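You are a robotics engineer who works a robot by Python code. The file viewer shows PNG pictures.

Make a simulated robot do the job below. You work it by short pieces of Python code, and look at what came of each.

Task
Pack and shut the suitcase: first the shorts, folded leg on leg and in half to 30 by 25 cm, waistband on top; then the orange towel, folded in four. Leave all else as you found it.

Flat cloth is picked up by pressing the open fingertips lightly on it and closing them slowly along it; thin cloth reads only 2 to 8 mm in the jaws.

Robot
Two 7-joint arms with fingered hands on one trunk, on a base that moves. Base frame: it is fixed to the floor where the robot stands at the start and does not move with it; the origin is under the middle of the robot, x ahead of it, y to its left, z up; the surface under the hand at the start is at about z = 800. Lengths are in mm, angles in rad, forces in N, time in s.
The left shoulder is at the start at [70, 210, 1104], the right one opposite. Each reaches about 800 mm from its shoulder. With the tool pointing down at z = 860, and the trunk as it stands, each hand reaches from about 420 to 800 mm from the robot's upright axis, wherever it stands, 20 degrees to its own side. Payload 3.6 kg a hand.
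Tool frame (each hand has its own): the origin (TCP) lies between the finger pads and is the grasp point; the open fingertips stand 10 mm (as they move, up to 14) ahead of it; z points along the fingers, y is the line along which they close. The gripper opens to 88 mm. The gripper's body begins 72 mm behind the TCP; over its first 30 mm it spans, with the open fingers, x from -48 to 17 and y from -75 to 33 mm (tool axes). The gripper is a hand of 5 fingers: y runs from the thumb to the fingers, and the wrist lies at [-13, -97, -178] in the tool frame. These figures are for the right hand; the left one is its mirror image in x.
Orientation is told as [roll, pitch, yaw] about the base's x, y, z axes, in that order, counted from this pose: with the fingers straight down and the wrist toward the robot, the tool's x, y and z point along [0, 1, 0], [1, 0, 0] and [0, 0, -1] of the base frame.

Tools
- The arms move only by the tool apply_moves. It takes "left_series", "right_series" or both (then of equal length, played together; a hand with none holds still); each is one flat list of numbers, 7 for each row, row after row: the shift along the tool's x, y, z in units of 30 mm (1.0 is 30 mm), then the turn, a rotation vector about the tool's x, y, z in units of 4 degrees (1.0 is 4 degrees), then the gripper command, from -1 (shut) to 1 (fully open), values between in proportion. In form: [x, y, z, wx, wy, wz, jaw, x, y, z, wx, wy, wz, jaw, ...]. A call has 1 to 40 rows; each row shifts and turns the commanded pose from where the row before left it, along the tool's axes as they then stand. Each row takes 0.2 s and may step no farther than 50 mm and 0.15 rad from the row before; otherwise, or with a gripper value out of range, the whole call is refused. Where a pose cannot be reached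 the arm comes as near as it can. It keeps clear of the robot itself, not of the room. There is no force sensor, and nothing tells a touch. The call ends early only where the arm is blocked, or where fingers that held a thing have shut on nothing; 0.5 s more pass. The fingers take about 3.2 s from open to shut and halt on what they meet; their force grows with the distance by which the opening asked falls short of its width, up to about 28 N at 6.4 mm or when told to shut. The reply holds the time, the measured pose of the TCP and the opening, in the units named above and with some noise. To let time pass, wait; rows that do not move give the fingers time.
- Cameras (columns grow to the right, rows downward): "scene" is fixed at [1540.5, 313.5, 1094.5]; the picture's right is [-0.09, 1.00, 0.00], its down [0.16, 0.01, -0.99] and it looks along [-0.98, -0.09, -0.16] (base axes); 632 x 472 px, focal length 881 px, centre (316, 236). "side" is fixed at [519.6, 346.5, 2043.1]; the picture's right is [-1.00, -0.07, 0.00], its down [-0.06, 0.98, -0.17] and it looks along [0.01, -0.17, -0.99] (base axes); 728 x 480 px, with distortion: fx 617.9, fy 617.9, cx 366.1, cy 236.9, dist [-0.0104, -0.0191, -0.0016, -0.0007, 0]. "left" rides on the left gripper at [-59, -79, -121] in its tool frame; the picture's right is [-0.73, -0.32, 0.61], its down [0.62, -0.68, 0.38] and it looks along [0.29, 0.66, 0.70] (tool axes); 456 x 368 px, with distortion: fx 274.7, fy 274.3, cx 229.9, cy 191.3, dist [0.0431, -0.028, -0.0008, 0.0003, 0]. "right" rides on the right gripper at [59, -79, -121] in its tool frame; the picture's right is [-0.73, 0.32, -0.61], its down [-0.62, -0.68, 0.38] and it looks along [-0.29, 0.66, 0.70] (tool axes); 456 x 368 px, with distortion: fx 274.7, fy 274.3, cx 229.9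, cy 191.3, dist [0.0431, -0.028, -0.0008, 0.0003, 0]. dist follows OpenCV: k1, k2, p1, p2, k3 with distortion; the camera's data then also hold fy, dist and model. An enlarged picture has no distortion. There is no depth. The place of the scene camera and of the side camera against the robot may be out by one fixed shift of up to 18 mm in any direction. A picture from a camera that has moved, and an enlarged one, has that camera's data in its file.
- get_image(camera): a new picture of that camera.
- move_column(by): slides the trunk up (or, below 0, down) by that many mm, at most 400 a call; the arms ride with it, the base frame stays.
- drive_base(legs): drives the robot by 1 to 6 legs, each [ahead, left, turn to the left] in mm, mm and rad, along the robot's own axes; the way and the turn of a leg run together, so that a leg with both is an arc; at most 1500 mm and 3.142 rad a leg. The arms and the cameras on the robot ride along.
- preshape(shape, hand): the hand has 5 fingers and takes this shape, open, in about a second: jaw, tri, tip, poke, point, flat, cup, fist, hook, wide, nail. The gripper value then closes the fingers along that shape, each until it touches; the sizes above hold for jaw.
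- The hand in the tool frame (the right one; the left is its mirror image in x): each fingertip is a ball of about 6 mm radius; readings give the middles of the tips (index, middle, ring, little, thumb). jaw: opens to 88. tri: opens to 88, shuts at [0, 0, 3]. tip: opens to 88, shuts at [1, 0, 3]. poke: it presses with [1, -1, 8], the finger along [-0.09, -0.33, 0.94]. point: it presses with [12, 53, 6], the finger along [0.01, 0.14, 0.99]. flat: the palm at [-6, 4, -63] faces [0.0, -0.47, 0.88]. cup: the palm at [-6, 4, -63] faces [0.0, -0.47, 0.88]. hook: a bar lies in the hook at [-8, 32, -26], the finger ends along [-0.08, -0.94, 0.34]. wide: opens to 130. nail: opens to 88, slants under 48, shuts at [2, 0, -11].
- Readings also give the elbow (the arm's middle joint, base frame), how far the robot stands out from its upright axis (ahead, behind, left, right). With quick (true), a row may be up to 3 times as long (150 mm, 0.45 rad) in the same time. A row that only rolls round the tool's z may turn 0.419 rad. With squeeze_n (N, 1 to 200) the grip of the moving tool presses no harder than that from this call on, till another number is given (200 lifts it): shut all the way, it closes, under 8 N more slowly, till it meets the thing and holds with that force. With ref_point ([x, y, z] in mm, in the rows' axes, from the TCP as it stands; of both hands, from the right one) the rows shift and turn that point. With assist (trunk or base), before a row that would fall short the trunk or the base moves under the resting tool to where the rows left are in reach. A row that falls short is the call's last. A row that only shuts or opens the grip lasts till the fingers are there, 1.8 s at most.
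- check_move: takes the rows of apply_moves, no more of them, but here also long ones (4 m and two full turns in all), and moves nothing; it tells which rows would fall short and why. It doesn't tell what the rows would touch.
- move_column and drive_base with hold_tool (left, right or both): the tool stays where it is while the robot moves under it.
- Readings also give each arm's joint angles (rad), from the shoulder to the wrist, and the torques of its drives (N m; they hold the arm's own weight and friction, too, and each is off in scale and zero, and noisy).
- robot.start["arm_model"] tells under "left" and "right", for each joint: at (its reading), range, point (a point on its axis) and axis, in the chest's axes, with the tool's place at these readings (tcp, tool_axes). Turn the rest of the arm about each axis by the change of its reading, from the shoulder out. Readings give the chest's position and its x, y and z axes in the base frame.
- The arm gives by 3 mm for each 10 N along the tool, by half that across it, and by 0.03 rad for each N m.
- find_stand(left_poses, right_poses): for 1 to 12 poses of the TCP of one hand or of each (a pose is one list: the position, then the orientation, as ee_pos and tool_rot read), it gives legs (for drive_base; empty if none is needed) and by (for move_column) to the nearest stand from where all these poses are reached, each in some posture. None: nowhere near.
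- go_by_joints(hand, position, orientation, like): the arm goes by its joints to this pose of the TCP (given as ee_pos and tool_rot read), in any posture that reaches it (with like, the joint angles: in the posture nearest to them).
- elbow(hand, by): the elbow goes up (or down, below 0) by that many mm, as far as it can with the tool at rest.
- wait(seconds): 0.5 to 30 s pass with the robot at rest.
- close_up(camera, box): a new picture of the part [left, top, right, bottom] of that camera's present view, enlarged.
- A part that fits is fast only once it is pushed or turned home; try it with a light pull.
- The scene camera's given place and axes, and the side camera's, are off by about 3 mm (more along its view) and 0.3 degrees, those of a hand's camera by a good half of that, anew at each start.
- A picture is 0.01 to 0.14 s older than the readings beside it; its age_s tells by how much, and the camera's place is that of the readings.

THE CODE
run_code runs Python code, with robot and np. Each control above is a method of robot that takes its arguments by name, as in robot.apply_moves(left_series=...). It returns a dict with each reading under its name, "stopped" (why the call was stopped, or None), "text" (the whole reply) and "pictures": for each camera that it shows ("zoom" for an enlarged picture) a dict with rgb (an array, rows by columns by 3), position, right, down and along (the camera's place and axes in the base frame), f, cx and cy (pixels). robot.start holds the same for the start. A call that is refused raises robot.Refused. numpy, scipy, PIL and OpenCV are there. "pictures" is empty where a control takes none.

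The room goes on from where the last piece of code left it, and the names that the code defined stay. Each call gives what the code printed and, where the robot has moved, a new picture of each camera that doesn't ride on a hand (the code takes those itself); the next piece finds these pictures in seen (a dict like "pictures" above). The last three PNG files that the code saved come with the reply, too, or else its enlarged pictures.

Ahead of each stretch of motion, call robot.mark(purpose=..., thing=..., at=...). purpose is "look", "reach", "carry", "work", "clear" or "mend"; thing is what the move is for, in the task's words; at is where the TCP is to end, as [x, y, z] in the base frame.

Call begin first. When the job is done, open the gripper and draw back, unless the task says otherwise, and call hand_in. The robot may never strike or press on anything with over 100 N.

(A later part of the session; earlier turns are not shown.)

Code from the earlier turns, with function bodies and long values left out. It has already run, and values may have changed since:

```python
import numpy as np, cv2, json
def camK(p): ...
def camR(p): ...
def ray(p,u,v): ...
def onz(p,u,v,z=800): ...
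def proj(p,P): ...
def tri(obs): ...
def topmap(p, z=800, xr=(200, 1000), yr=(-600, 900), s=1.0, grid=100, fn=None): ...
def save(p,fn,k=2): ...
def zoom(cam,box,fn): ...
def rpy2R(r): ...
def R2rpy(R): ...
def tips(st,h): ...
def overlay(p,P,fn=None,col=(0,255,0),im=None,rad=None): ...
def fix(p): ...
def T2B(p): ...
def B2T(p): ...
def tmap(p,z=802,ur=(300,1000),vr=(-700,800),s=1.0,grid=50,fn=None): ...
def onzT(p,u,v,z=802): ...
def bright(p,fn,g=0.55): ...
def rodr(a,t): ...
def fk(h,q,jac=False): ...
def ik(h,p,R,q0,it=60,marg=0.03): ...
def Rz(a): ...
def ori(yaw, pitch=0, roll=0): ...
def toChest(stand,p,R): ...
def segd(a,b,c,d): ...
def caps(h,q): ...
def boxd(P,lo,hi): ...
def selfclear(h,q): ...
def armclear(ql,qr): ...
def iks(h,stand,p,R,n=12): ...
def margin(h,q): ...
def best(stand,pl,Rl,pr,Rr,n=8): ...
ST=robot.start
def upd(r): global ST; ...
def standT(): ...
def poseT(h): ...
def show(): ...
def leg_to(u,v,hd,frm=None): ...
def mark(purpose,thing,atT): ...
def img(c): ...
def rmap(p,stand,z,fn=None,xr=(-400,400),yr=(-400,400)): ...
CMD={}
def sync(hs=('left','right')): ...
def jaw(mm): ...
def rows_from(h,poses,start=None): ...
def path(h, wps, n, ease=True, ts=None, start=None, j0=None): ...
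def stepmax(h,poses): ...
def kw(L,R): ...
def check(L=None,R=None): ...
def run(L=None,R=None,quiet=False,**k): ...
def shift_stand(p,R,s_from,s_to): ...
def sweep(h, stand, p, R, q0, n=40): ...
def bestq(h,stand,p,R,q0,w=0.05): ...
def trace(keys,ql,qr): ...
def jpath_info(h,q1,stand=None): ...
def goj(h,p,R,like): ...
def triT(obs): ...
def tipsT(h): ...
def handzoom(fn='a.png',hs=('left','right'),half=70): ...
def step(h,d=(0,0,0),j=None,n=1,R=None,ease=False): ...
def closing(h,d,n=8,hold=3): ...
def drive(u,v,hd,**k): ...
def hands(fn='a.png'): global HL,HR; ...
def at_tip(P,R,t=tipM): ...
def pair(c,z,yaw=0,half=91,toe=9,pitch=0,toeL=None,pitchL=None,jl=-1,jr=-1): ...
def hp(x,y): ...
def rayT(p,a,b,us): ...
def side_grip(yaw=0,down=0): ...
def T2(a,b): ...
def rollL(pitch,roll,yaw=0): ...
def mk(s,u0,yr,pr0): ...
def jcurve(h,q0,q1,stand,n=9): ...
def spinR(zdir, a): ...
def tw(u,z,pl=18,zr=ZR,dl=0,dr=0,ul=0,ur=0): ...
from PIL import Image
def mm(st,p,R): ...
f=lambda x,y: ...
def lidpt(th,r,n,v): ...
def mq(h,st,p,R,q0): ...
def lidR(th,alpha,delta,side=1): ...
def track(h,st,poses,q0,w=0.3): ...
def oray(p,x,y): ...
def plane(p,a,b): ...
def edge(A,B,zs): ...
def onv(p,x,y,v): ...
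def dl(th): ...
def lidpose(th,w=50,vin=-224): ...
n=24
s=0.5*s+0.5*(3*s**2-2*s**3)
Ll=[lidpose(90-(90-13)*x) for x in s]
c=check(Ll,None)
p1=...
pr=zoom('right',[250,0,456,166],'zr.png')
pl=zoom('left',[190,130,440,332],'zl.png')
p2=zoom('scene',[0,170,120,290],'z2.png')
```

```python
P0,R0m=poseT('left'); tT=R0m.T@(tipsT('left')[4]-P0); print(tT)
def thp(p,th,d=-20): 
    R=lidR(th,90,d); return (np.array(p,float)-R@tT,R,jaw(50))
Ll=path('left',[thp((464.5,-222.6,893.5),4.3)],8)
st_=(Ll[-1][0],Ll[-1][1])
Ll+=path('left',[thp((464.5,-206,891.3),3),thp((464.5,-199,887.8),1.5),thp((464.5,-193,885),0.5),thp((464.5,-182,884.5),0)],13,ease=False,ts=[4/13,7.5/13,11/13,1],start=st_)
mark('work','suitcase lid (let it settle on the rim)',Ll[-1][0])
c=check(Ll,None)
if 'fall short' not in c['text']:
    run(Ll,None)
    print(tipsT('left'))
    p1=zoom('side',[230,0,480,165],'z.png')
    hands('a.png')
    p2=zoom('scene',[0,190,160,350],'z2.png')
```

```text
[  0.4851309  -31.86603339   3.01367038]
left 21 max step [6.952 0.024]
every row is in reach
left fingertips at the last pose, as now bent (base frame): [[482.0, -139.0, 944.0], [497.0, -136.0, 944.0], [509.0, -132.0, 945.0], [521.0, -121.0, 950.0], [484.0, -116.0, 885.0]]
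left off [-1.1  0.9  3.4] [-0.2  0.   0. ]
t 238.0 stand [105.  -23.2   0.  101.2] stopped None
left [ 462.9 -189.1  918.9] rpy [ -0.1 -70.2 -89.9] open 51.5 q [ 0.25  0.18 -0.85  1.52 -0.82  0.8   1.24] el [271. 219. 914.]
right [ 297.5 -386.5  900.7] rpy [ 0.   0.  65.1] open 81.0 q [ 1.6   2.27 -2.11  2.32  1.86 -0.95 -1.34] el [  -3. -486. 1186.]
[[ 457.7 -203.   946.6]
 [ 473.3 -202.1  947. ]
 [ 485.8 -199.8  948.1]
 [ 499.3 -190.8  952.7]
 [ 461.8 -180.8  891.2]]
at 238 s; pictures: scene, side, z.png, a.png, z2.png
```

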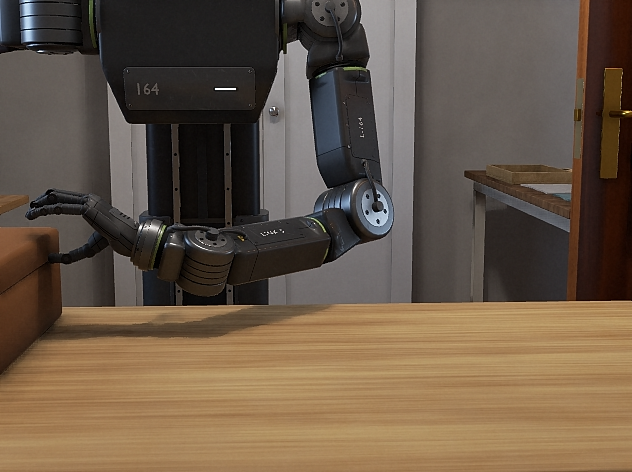

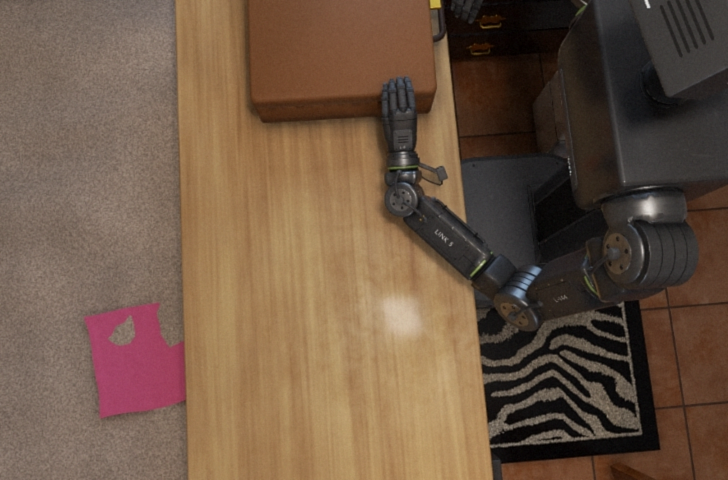

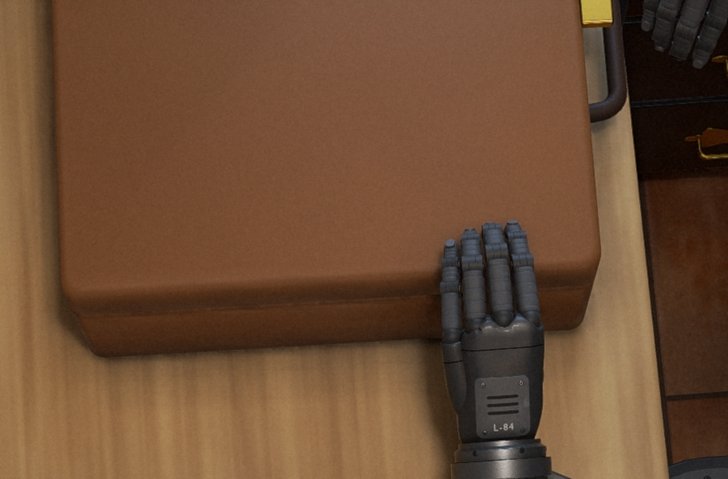

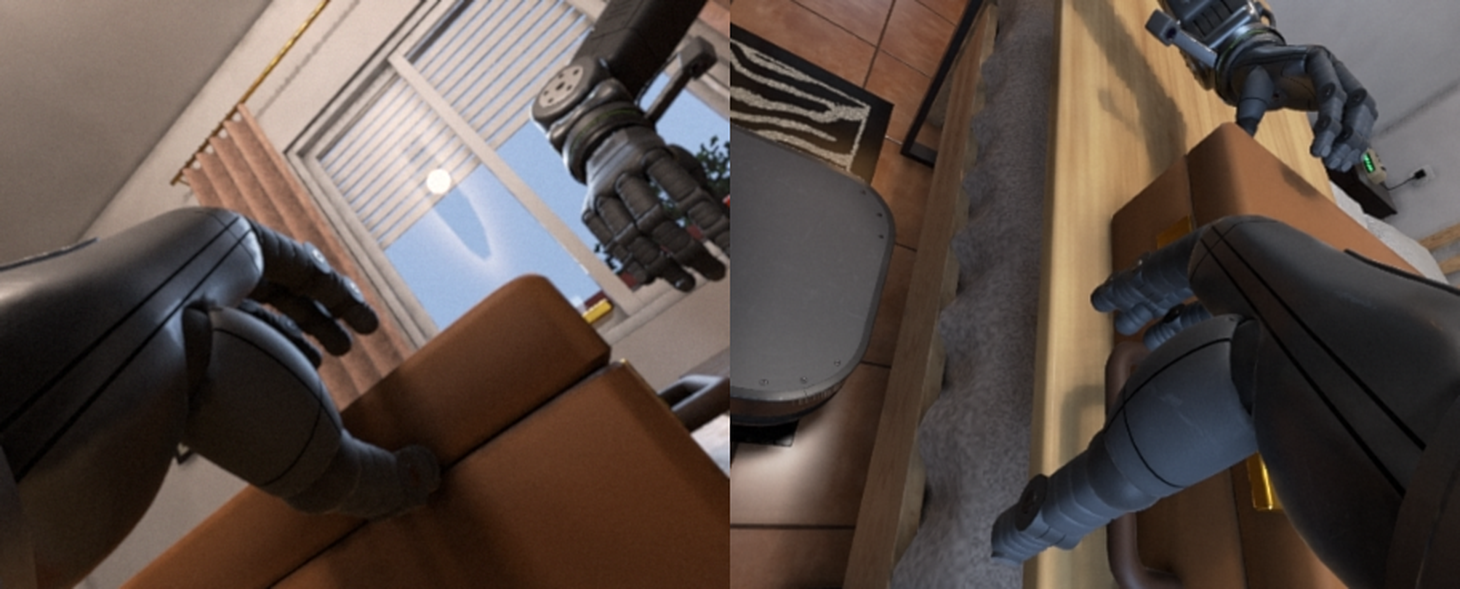

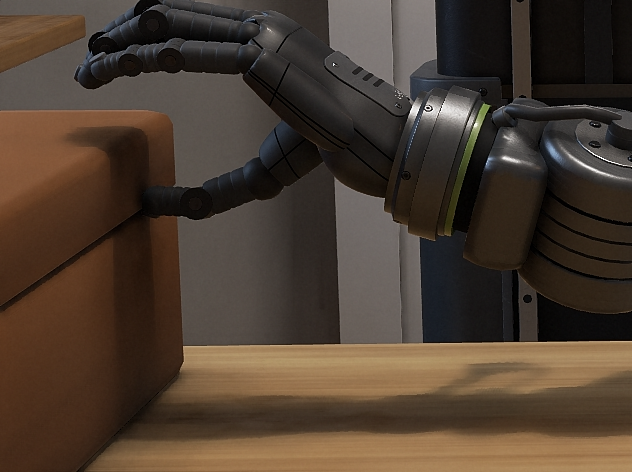

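```python
p2=zoom('scene',[20,235,100,295],'z2.png')
pl=zoom('left',[205,230,345,345],'zl.png'); 
a=np.clip((pl['rgb']/255.)**0.55*255,0,255).astype('uint8'); Image.fromarray(a).resize((912,736),Image.LANCZOS).save('zl.png')
a=np.clip((p2['rgb']/255.)**0.55*255,0,255).astype('uint8'); Image.fromarray(a).resize((1264,944),Image.LANCZOS).save('z2.png')
pr=zoom('right',[270,30,380,130],'zr.png')
print(np.round(ST['left_joint torques'],1))
```

```text
[ 5.2 -1.   0.7  2.6 -0.3 -0.3 -0. ]
at 238 s; pictures: zl.png, z2.png, zr.png
```

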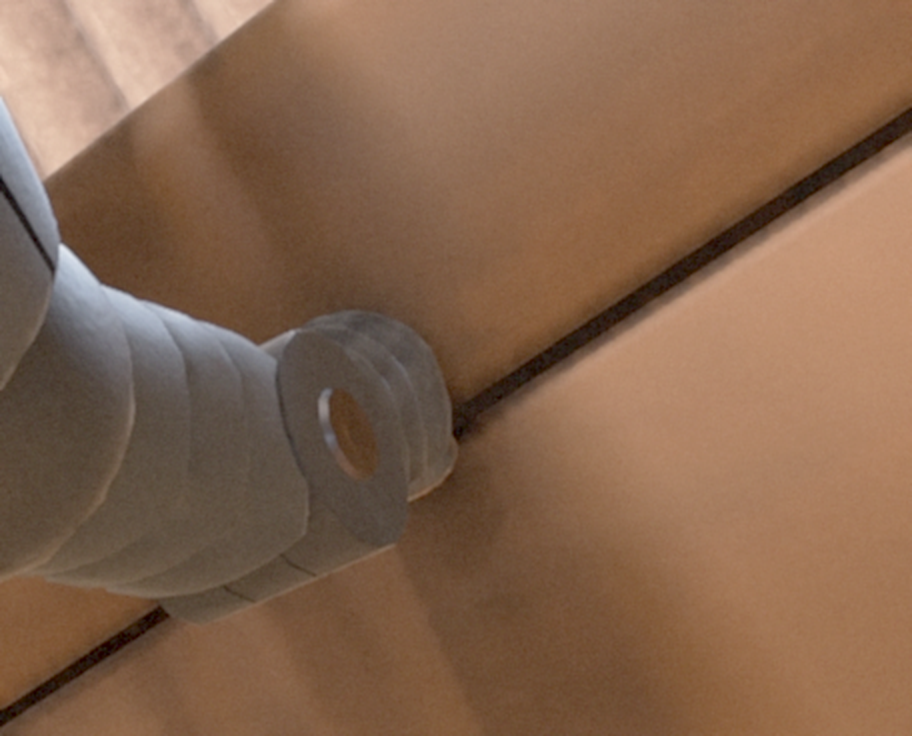

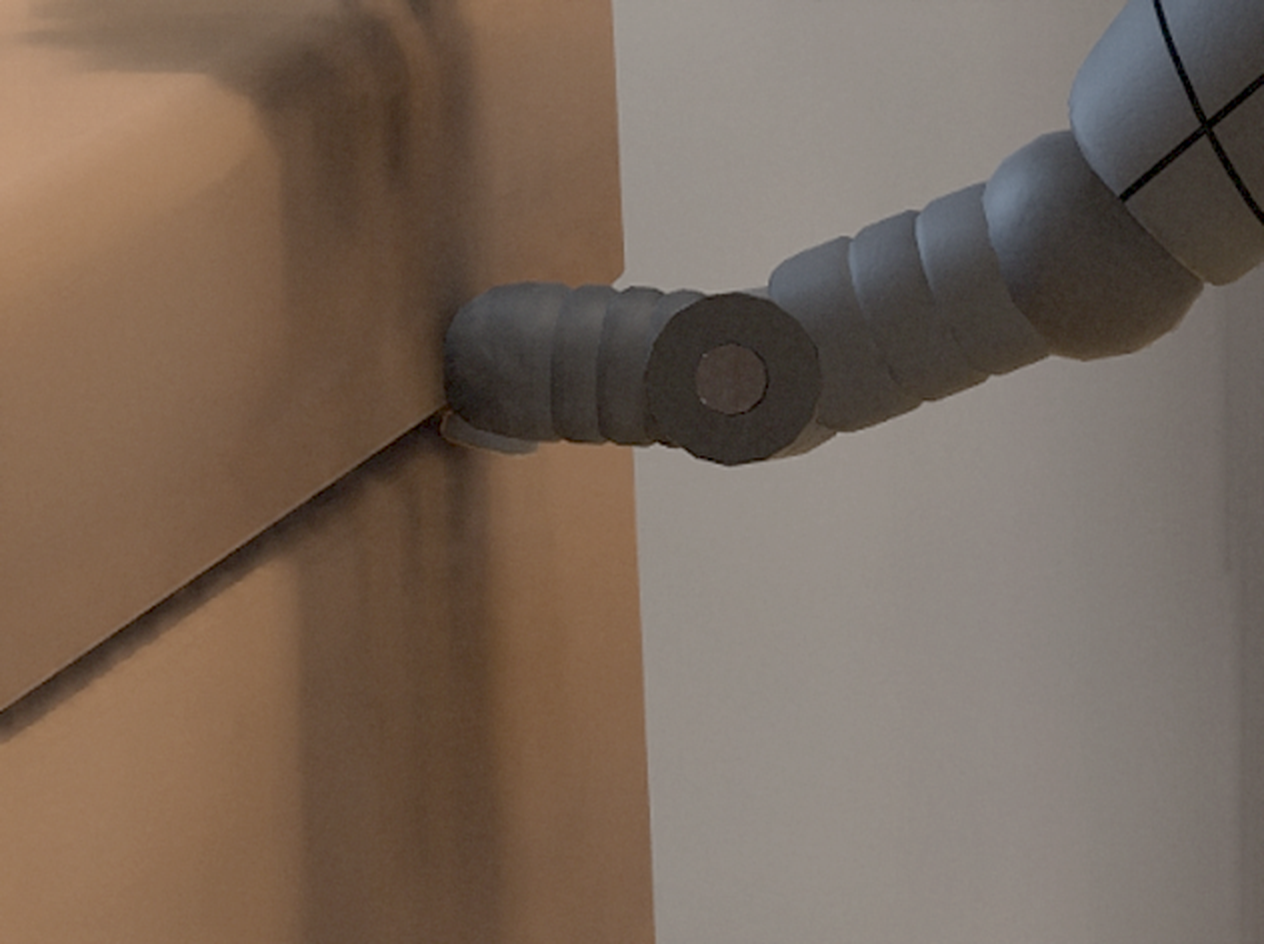

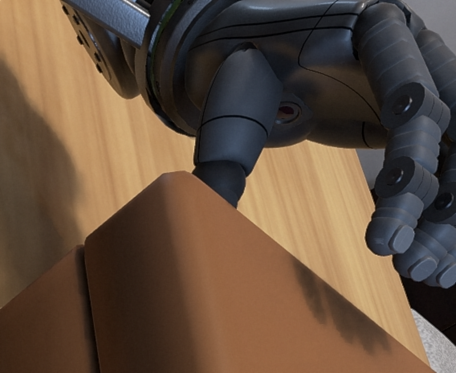

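```python
P1,R1=CMD['left']
mark('clear','suitcase lid (let go and draw back)',(430,20,975))
Ll=path('left',[(P1+[0,1,5.5],R1,jaw(50))],2,ease=False)
Ll+=path('left',[(P1+[0,16,7],R1,jaw(50))],3,ease=False,start=(Ll[-1][0],R1))
run(Ll,None)
print(tipsT('left'))
p2=zoom('scene',[0,190,160,350],'z2.png')
pl=zoom('left',[230,150,456,340],'zl.png')
a=np.clip((pl['rgb']/255.)**0.6*255,0,255).astype('uint8'); Image.fromarray(a).resize((912,736),Image.LANCZOS).save('zl.png')
```

```text
left off [-0.8 -0.   0.2] [-0.   0.1  0. ]
t 239.6 stand [105.1 -23.3   0.  101.1] stopped None
left [ 463.2 -174.1  922.7] rpy [ -0.2 -70.  -89.8] open 52.5 q [ 0.25  0.23 -0.84  1.57 -0.81  0.8   1.26] el [269. 233. 915.]
right [ 297.7 -387.1  900.6] rpy [ 0.   0.  65.1] open 81.0 q [ 1.6   2.27 -2.11  2.32  1.86 -0.95 -1.34] el [  -3. -486. 1186.]
[[ 458.  -188.1  950.4]
 [ 473.6 -187.2  950.7]
 [ 486.1 -184.8  951.9]
 [ 499.6 -175.9  956.5]
 [ 463.  -165.8  891.4]]
at 240 s; pictures: scene, side, z2.png, zl.png
```

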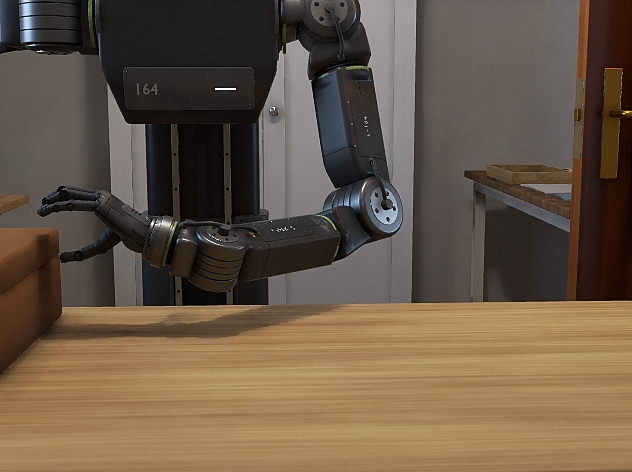

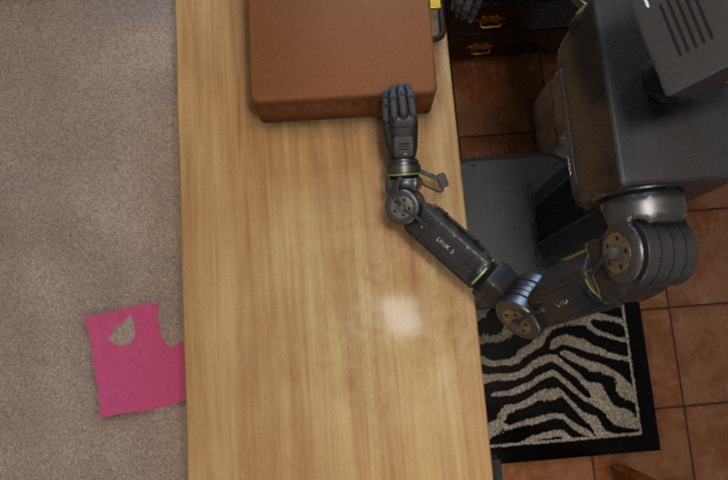

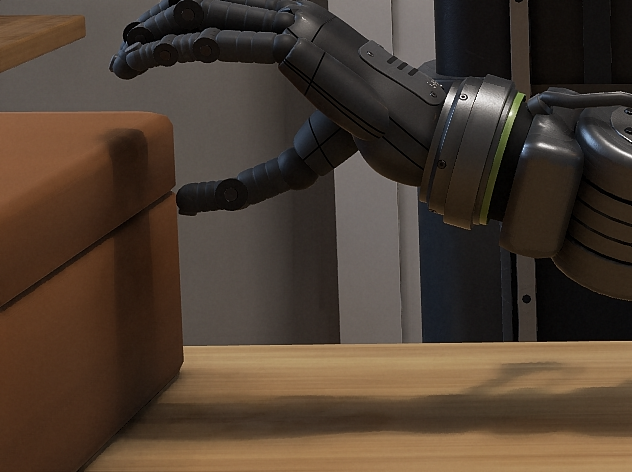

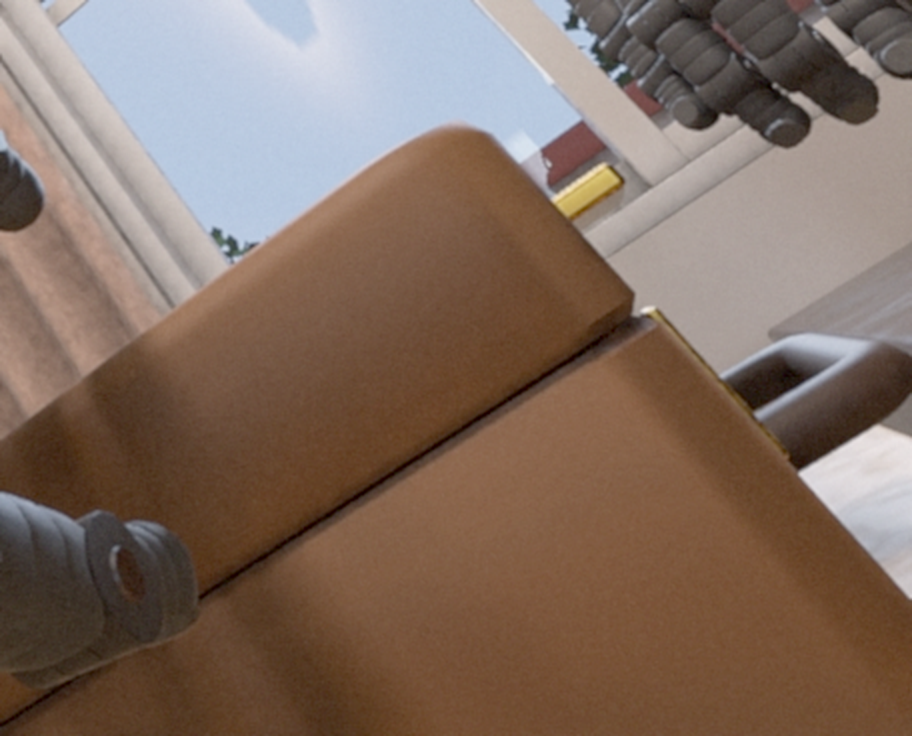

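```python
mark('clear','suitcase (hands clear)',(440,-30,985))
Ll=path('left',[(np.array([455,-110,950.]),ori(-84,66),jaw(70)),(np.array([440,-30,985.]),ori(-72,55),1.0)],9)
Rr=path('right',[(np.array([240,-402,872.]),ori(65,0),1.0)],9)
c=check(Ll,Rr)
if 'fall short' not in c['text']:
    run(Ll,Rr)
    hands('a.png')
    p1=zoom('side',[230,0,480,165],'z.png')
```

```text
left 9 max step [22.441  0.07 ]
right 9 max step [9.312 0.   ]
every row is in reach
left fingertips at the last pose, as now bent (base frame): [[444.0, 10.0, 1009.0], [457.0, 17.0, 1009.0], [468.0, 25.0, 1011.0], [476.0, 37.0, 1018.0], [432.0, 45.0, 957.0]]
right fingertips at the last pose, as now bent (base frame): [[302.0, -319.0, 869.0], [315.0, -323.0, 868.0], [328.0, -327.0, 872.0], [340.0, -333.0, 886.0], [279.0, -408.0, 870.0]]
left off [-0.1 -0.4  0.2] [-0.2 -0.1 -0. ]
right off [-0.2  0.8  0.7] [0.  0.  0.1]
t 242.7 stand [105.  -23.3   0.  101.1] stopped None
left [439.9 -30.4 985.2] rpy [ -0.  -55.2 -72. ] open 80.5 q [ 0.19  0.91 -0.87  2.31 -0.99  0.18  1.7 ] el [ 234.  414. 1006.]
right [ 239.8 -401.2  872.7] rpy [ 0.   0.  65.1] open 84.8 q [ 1.42  2.35 -2.17  2.27  1.97 -0.84 -1.64] el [ -24. -470. 1219.]
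at 244 s; pictures: scene, side, a.png, z.png
```

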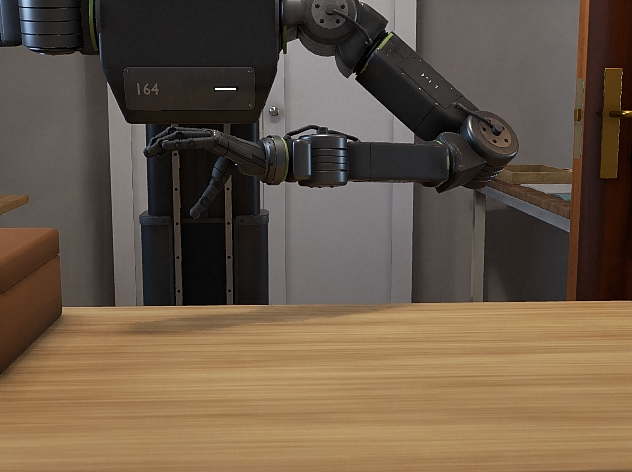

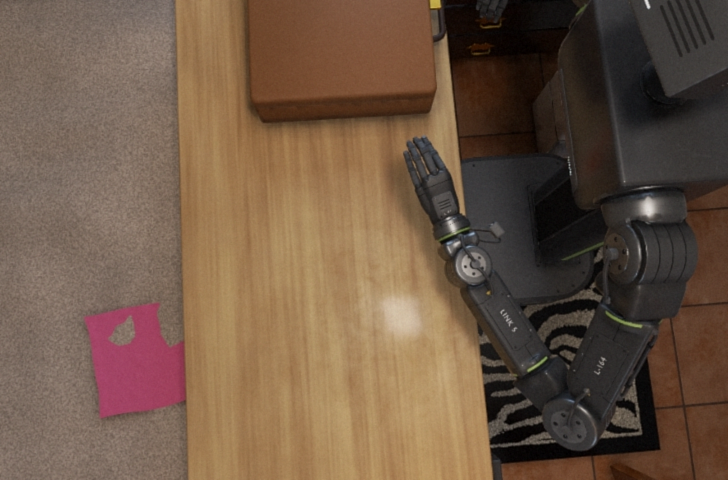

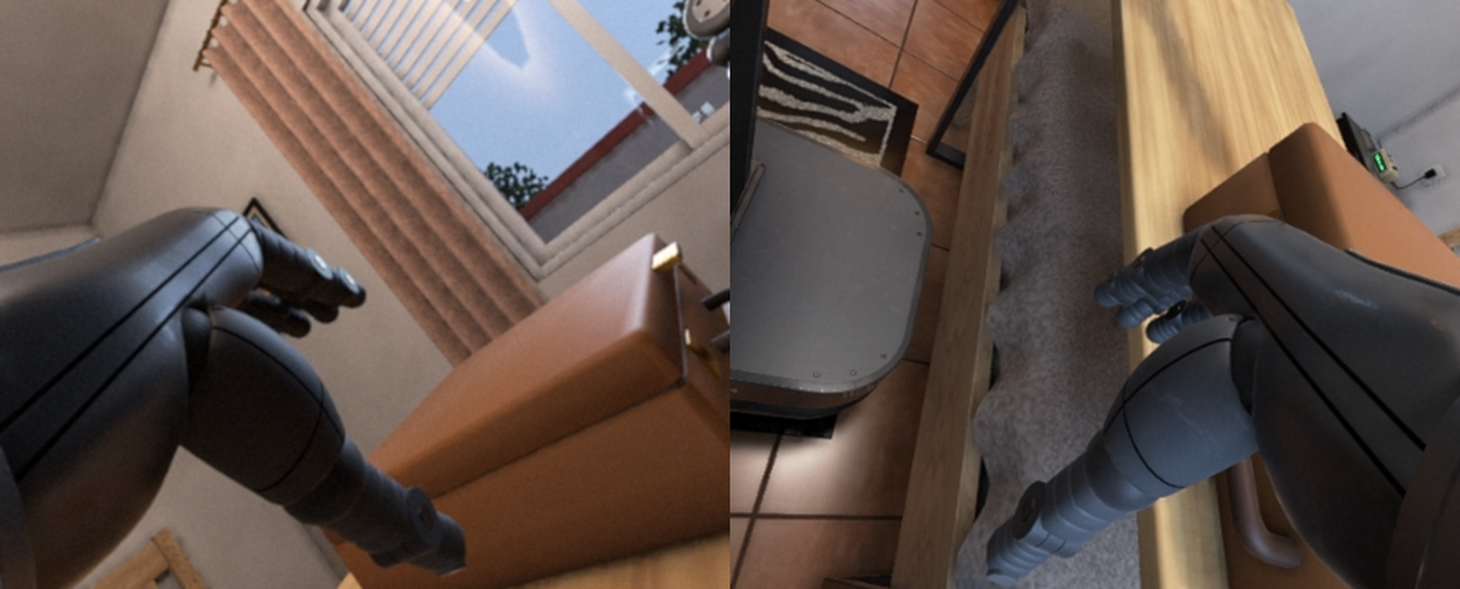

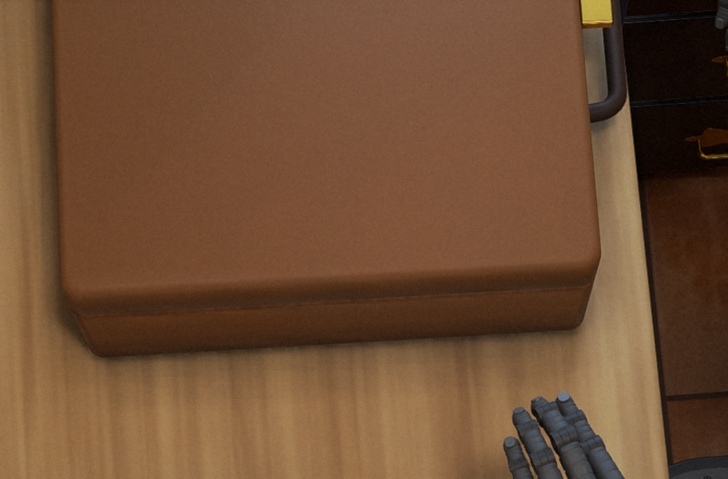

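```python
s0=robot.start['pictures']; 
Image.fromarray(np.hstack([s0['side']['rgb'],img('side')['rgb']])).save('cmp1.png')
Image.fromarray(np.hstack([s0['scene']['rgb'],img('scene')['rgb']])).save('cmp2.png')
pl=zoom('left',[350,130,456,260],'zl.png')
a=np.clip((pl['rgb']/255.)**0.7*255,0,255).astype('uint8'); Image.fromarray(a).resize((912,736),Image.LANCZOS).save('zl.png')
```

```text
at 247 s; pictures: cmp1.png, cmp2.png, zl.png
```

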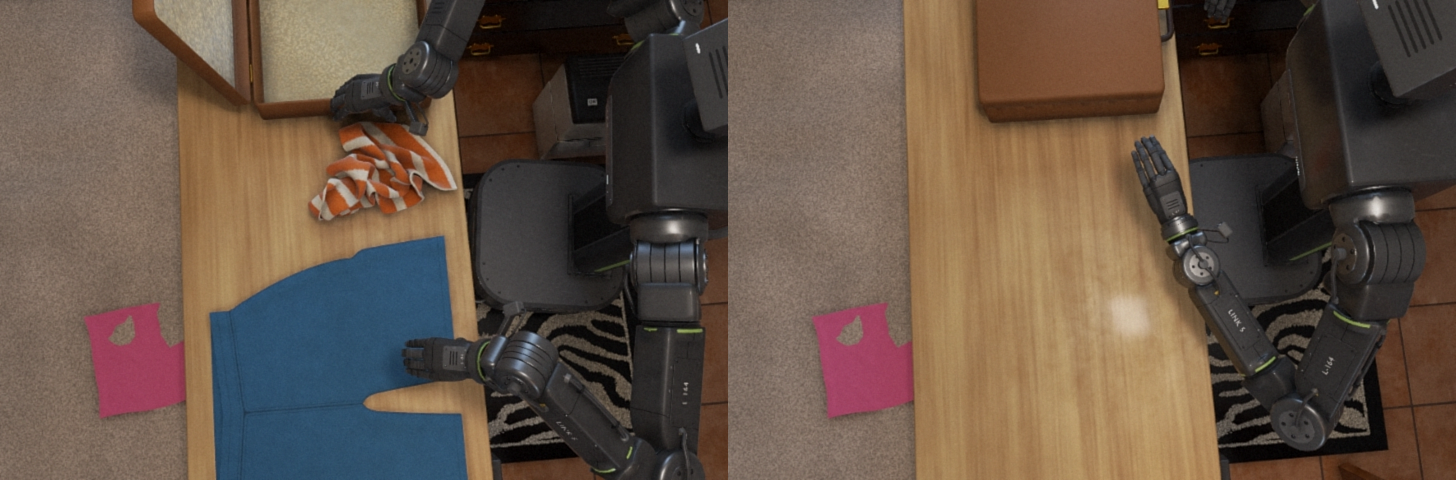

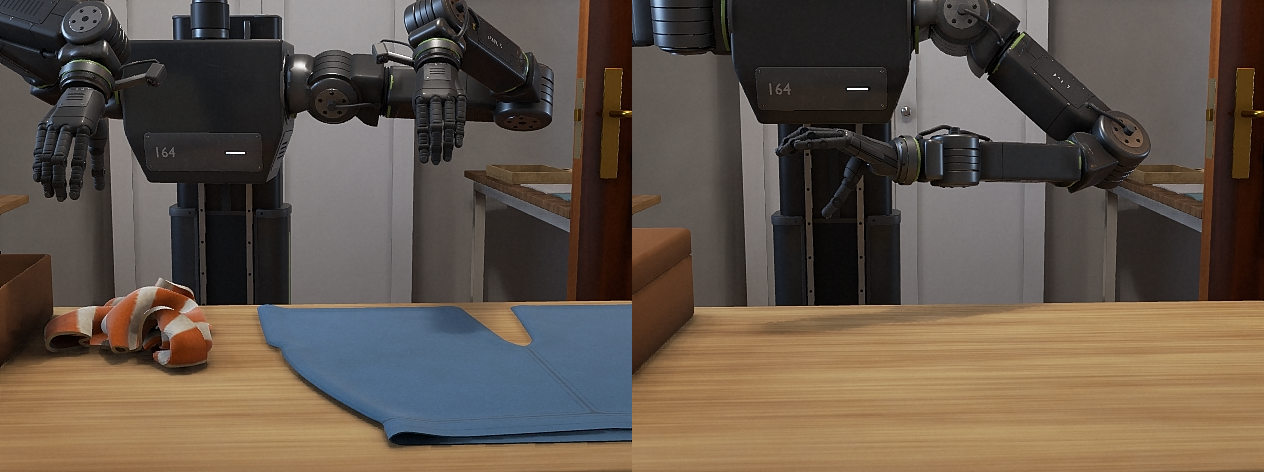

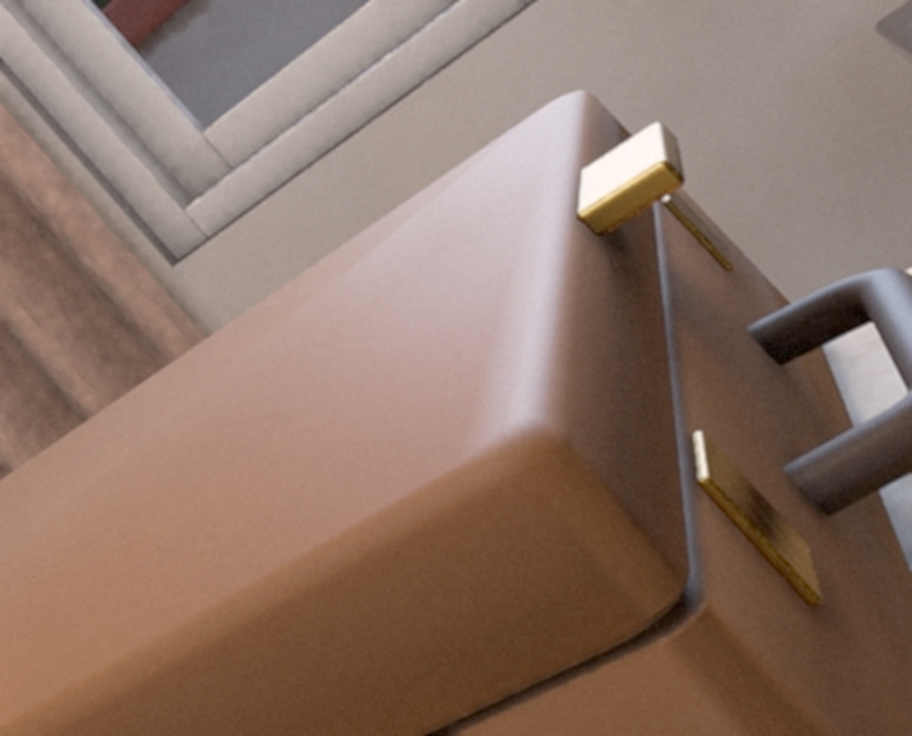

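Request:
hand_in()

```text
Handed in.
```

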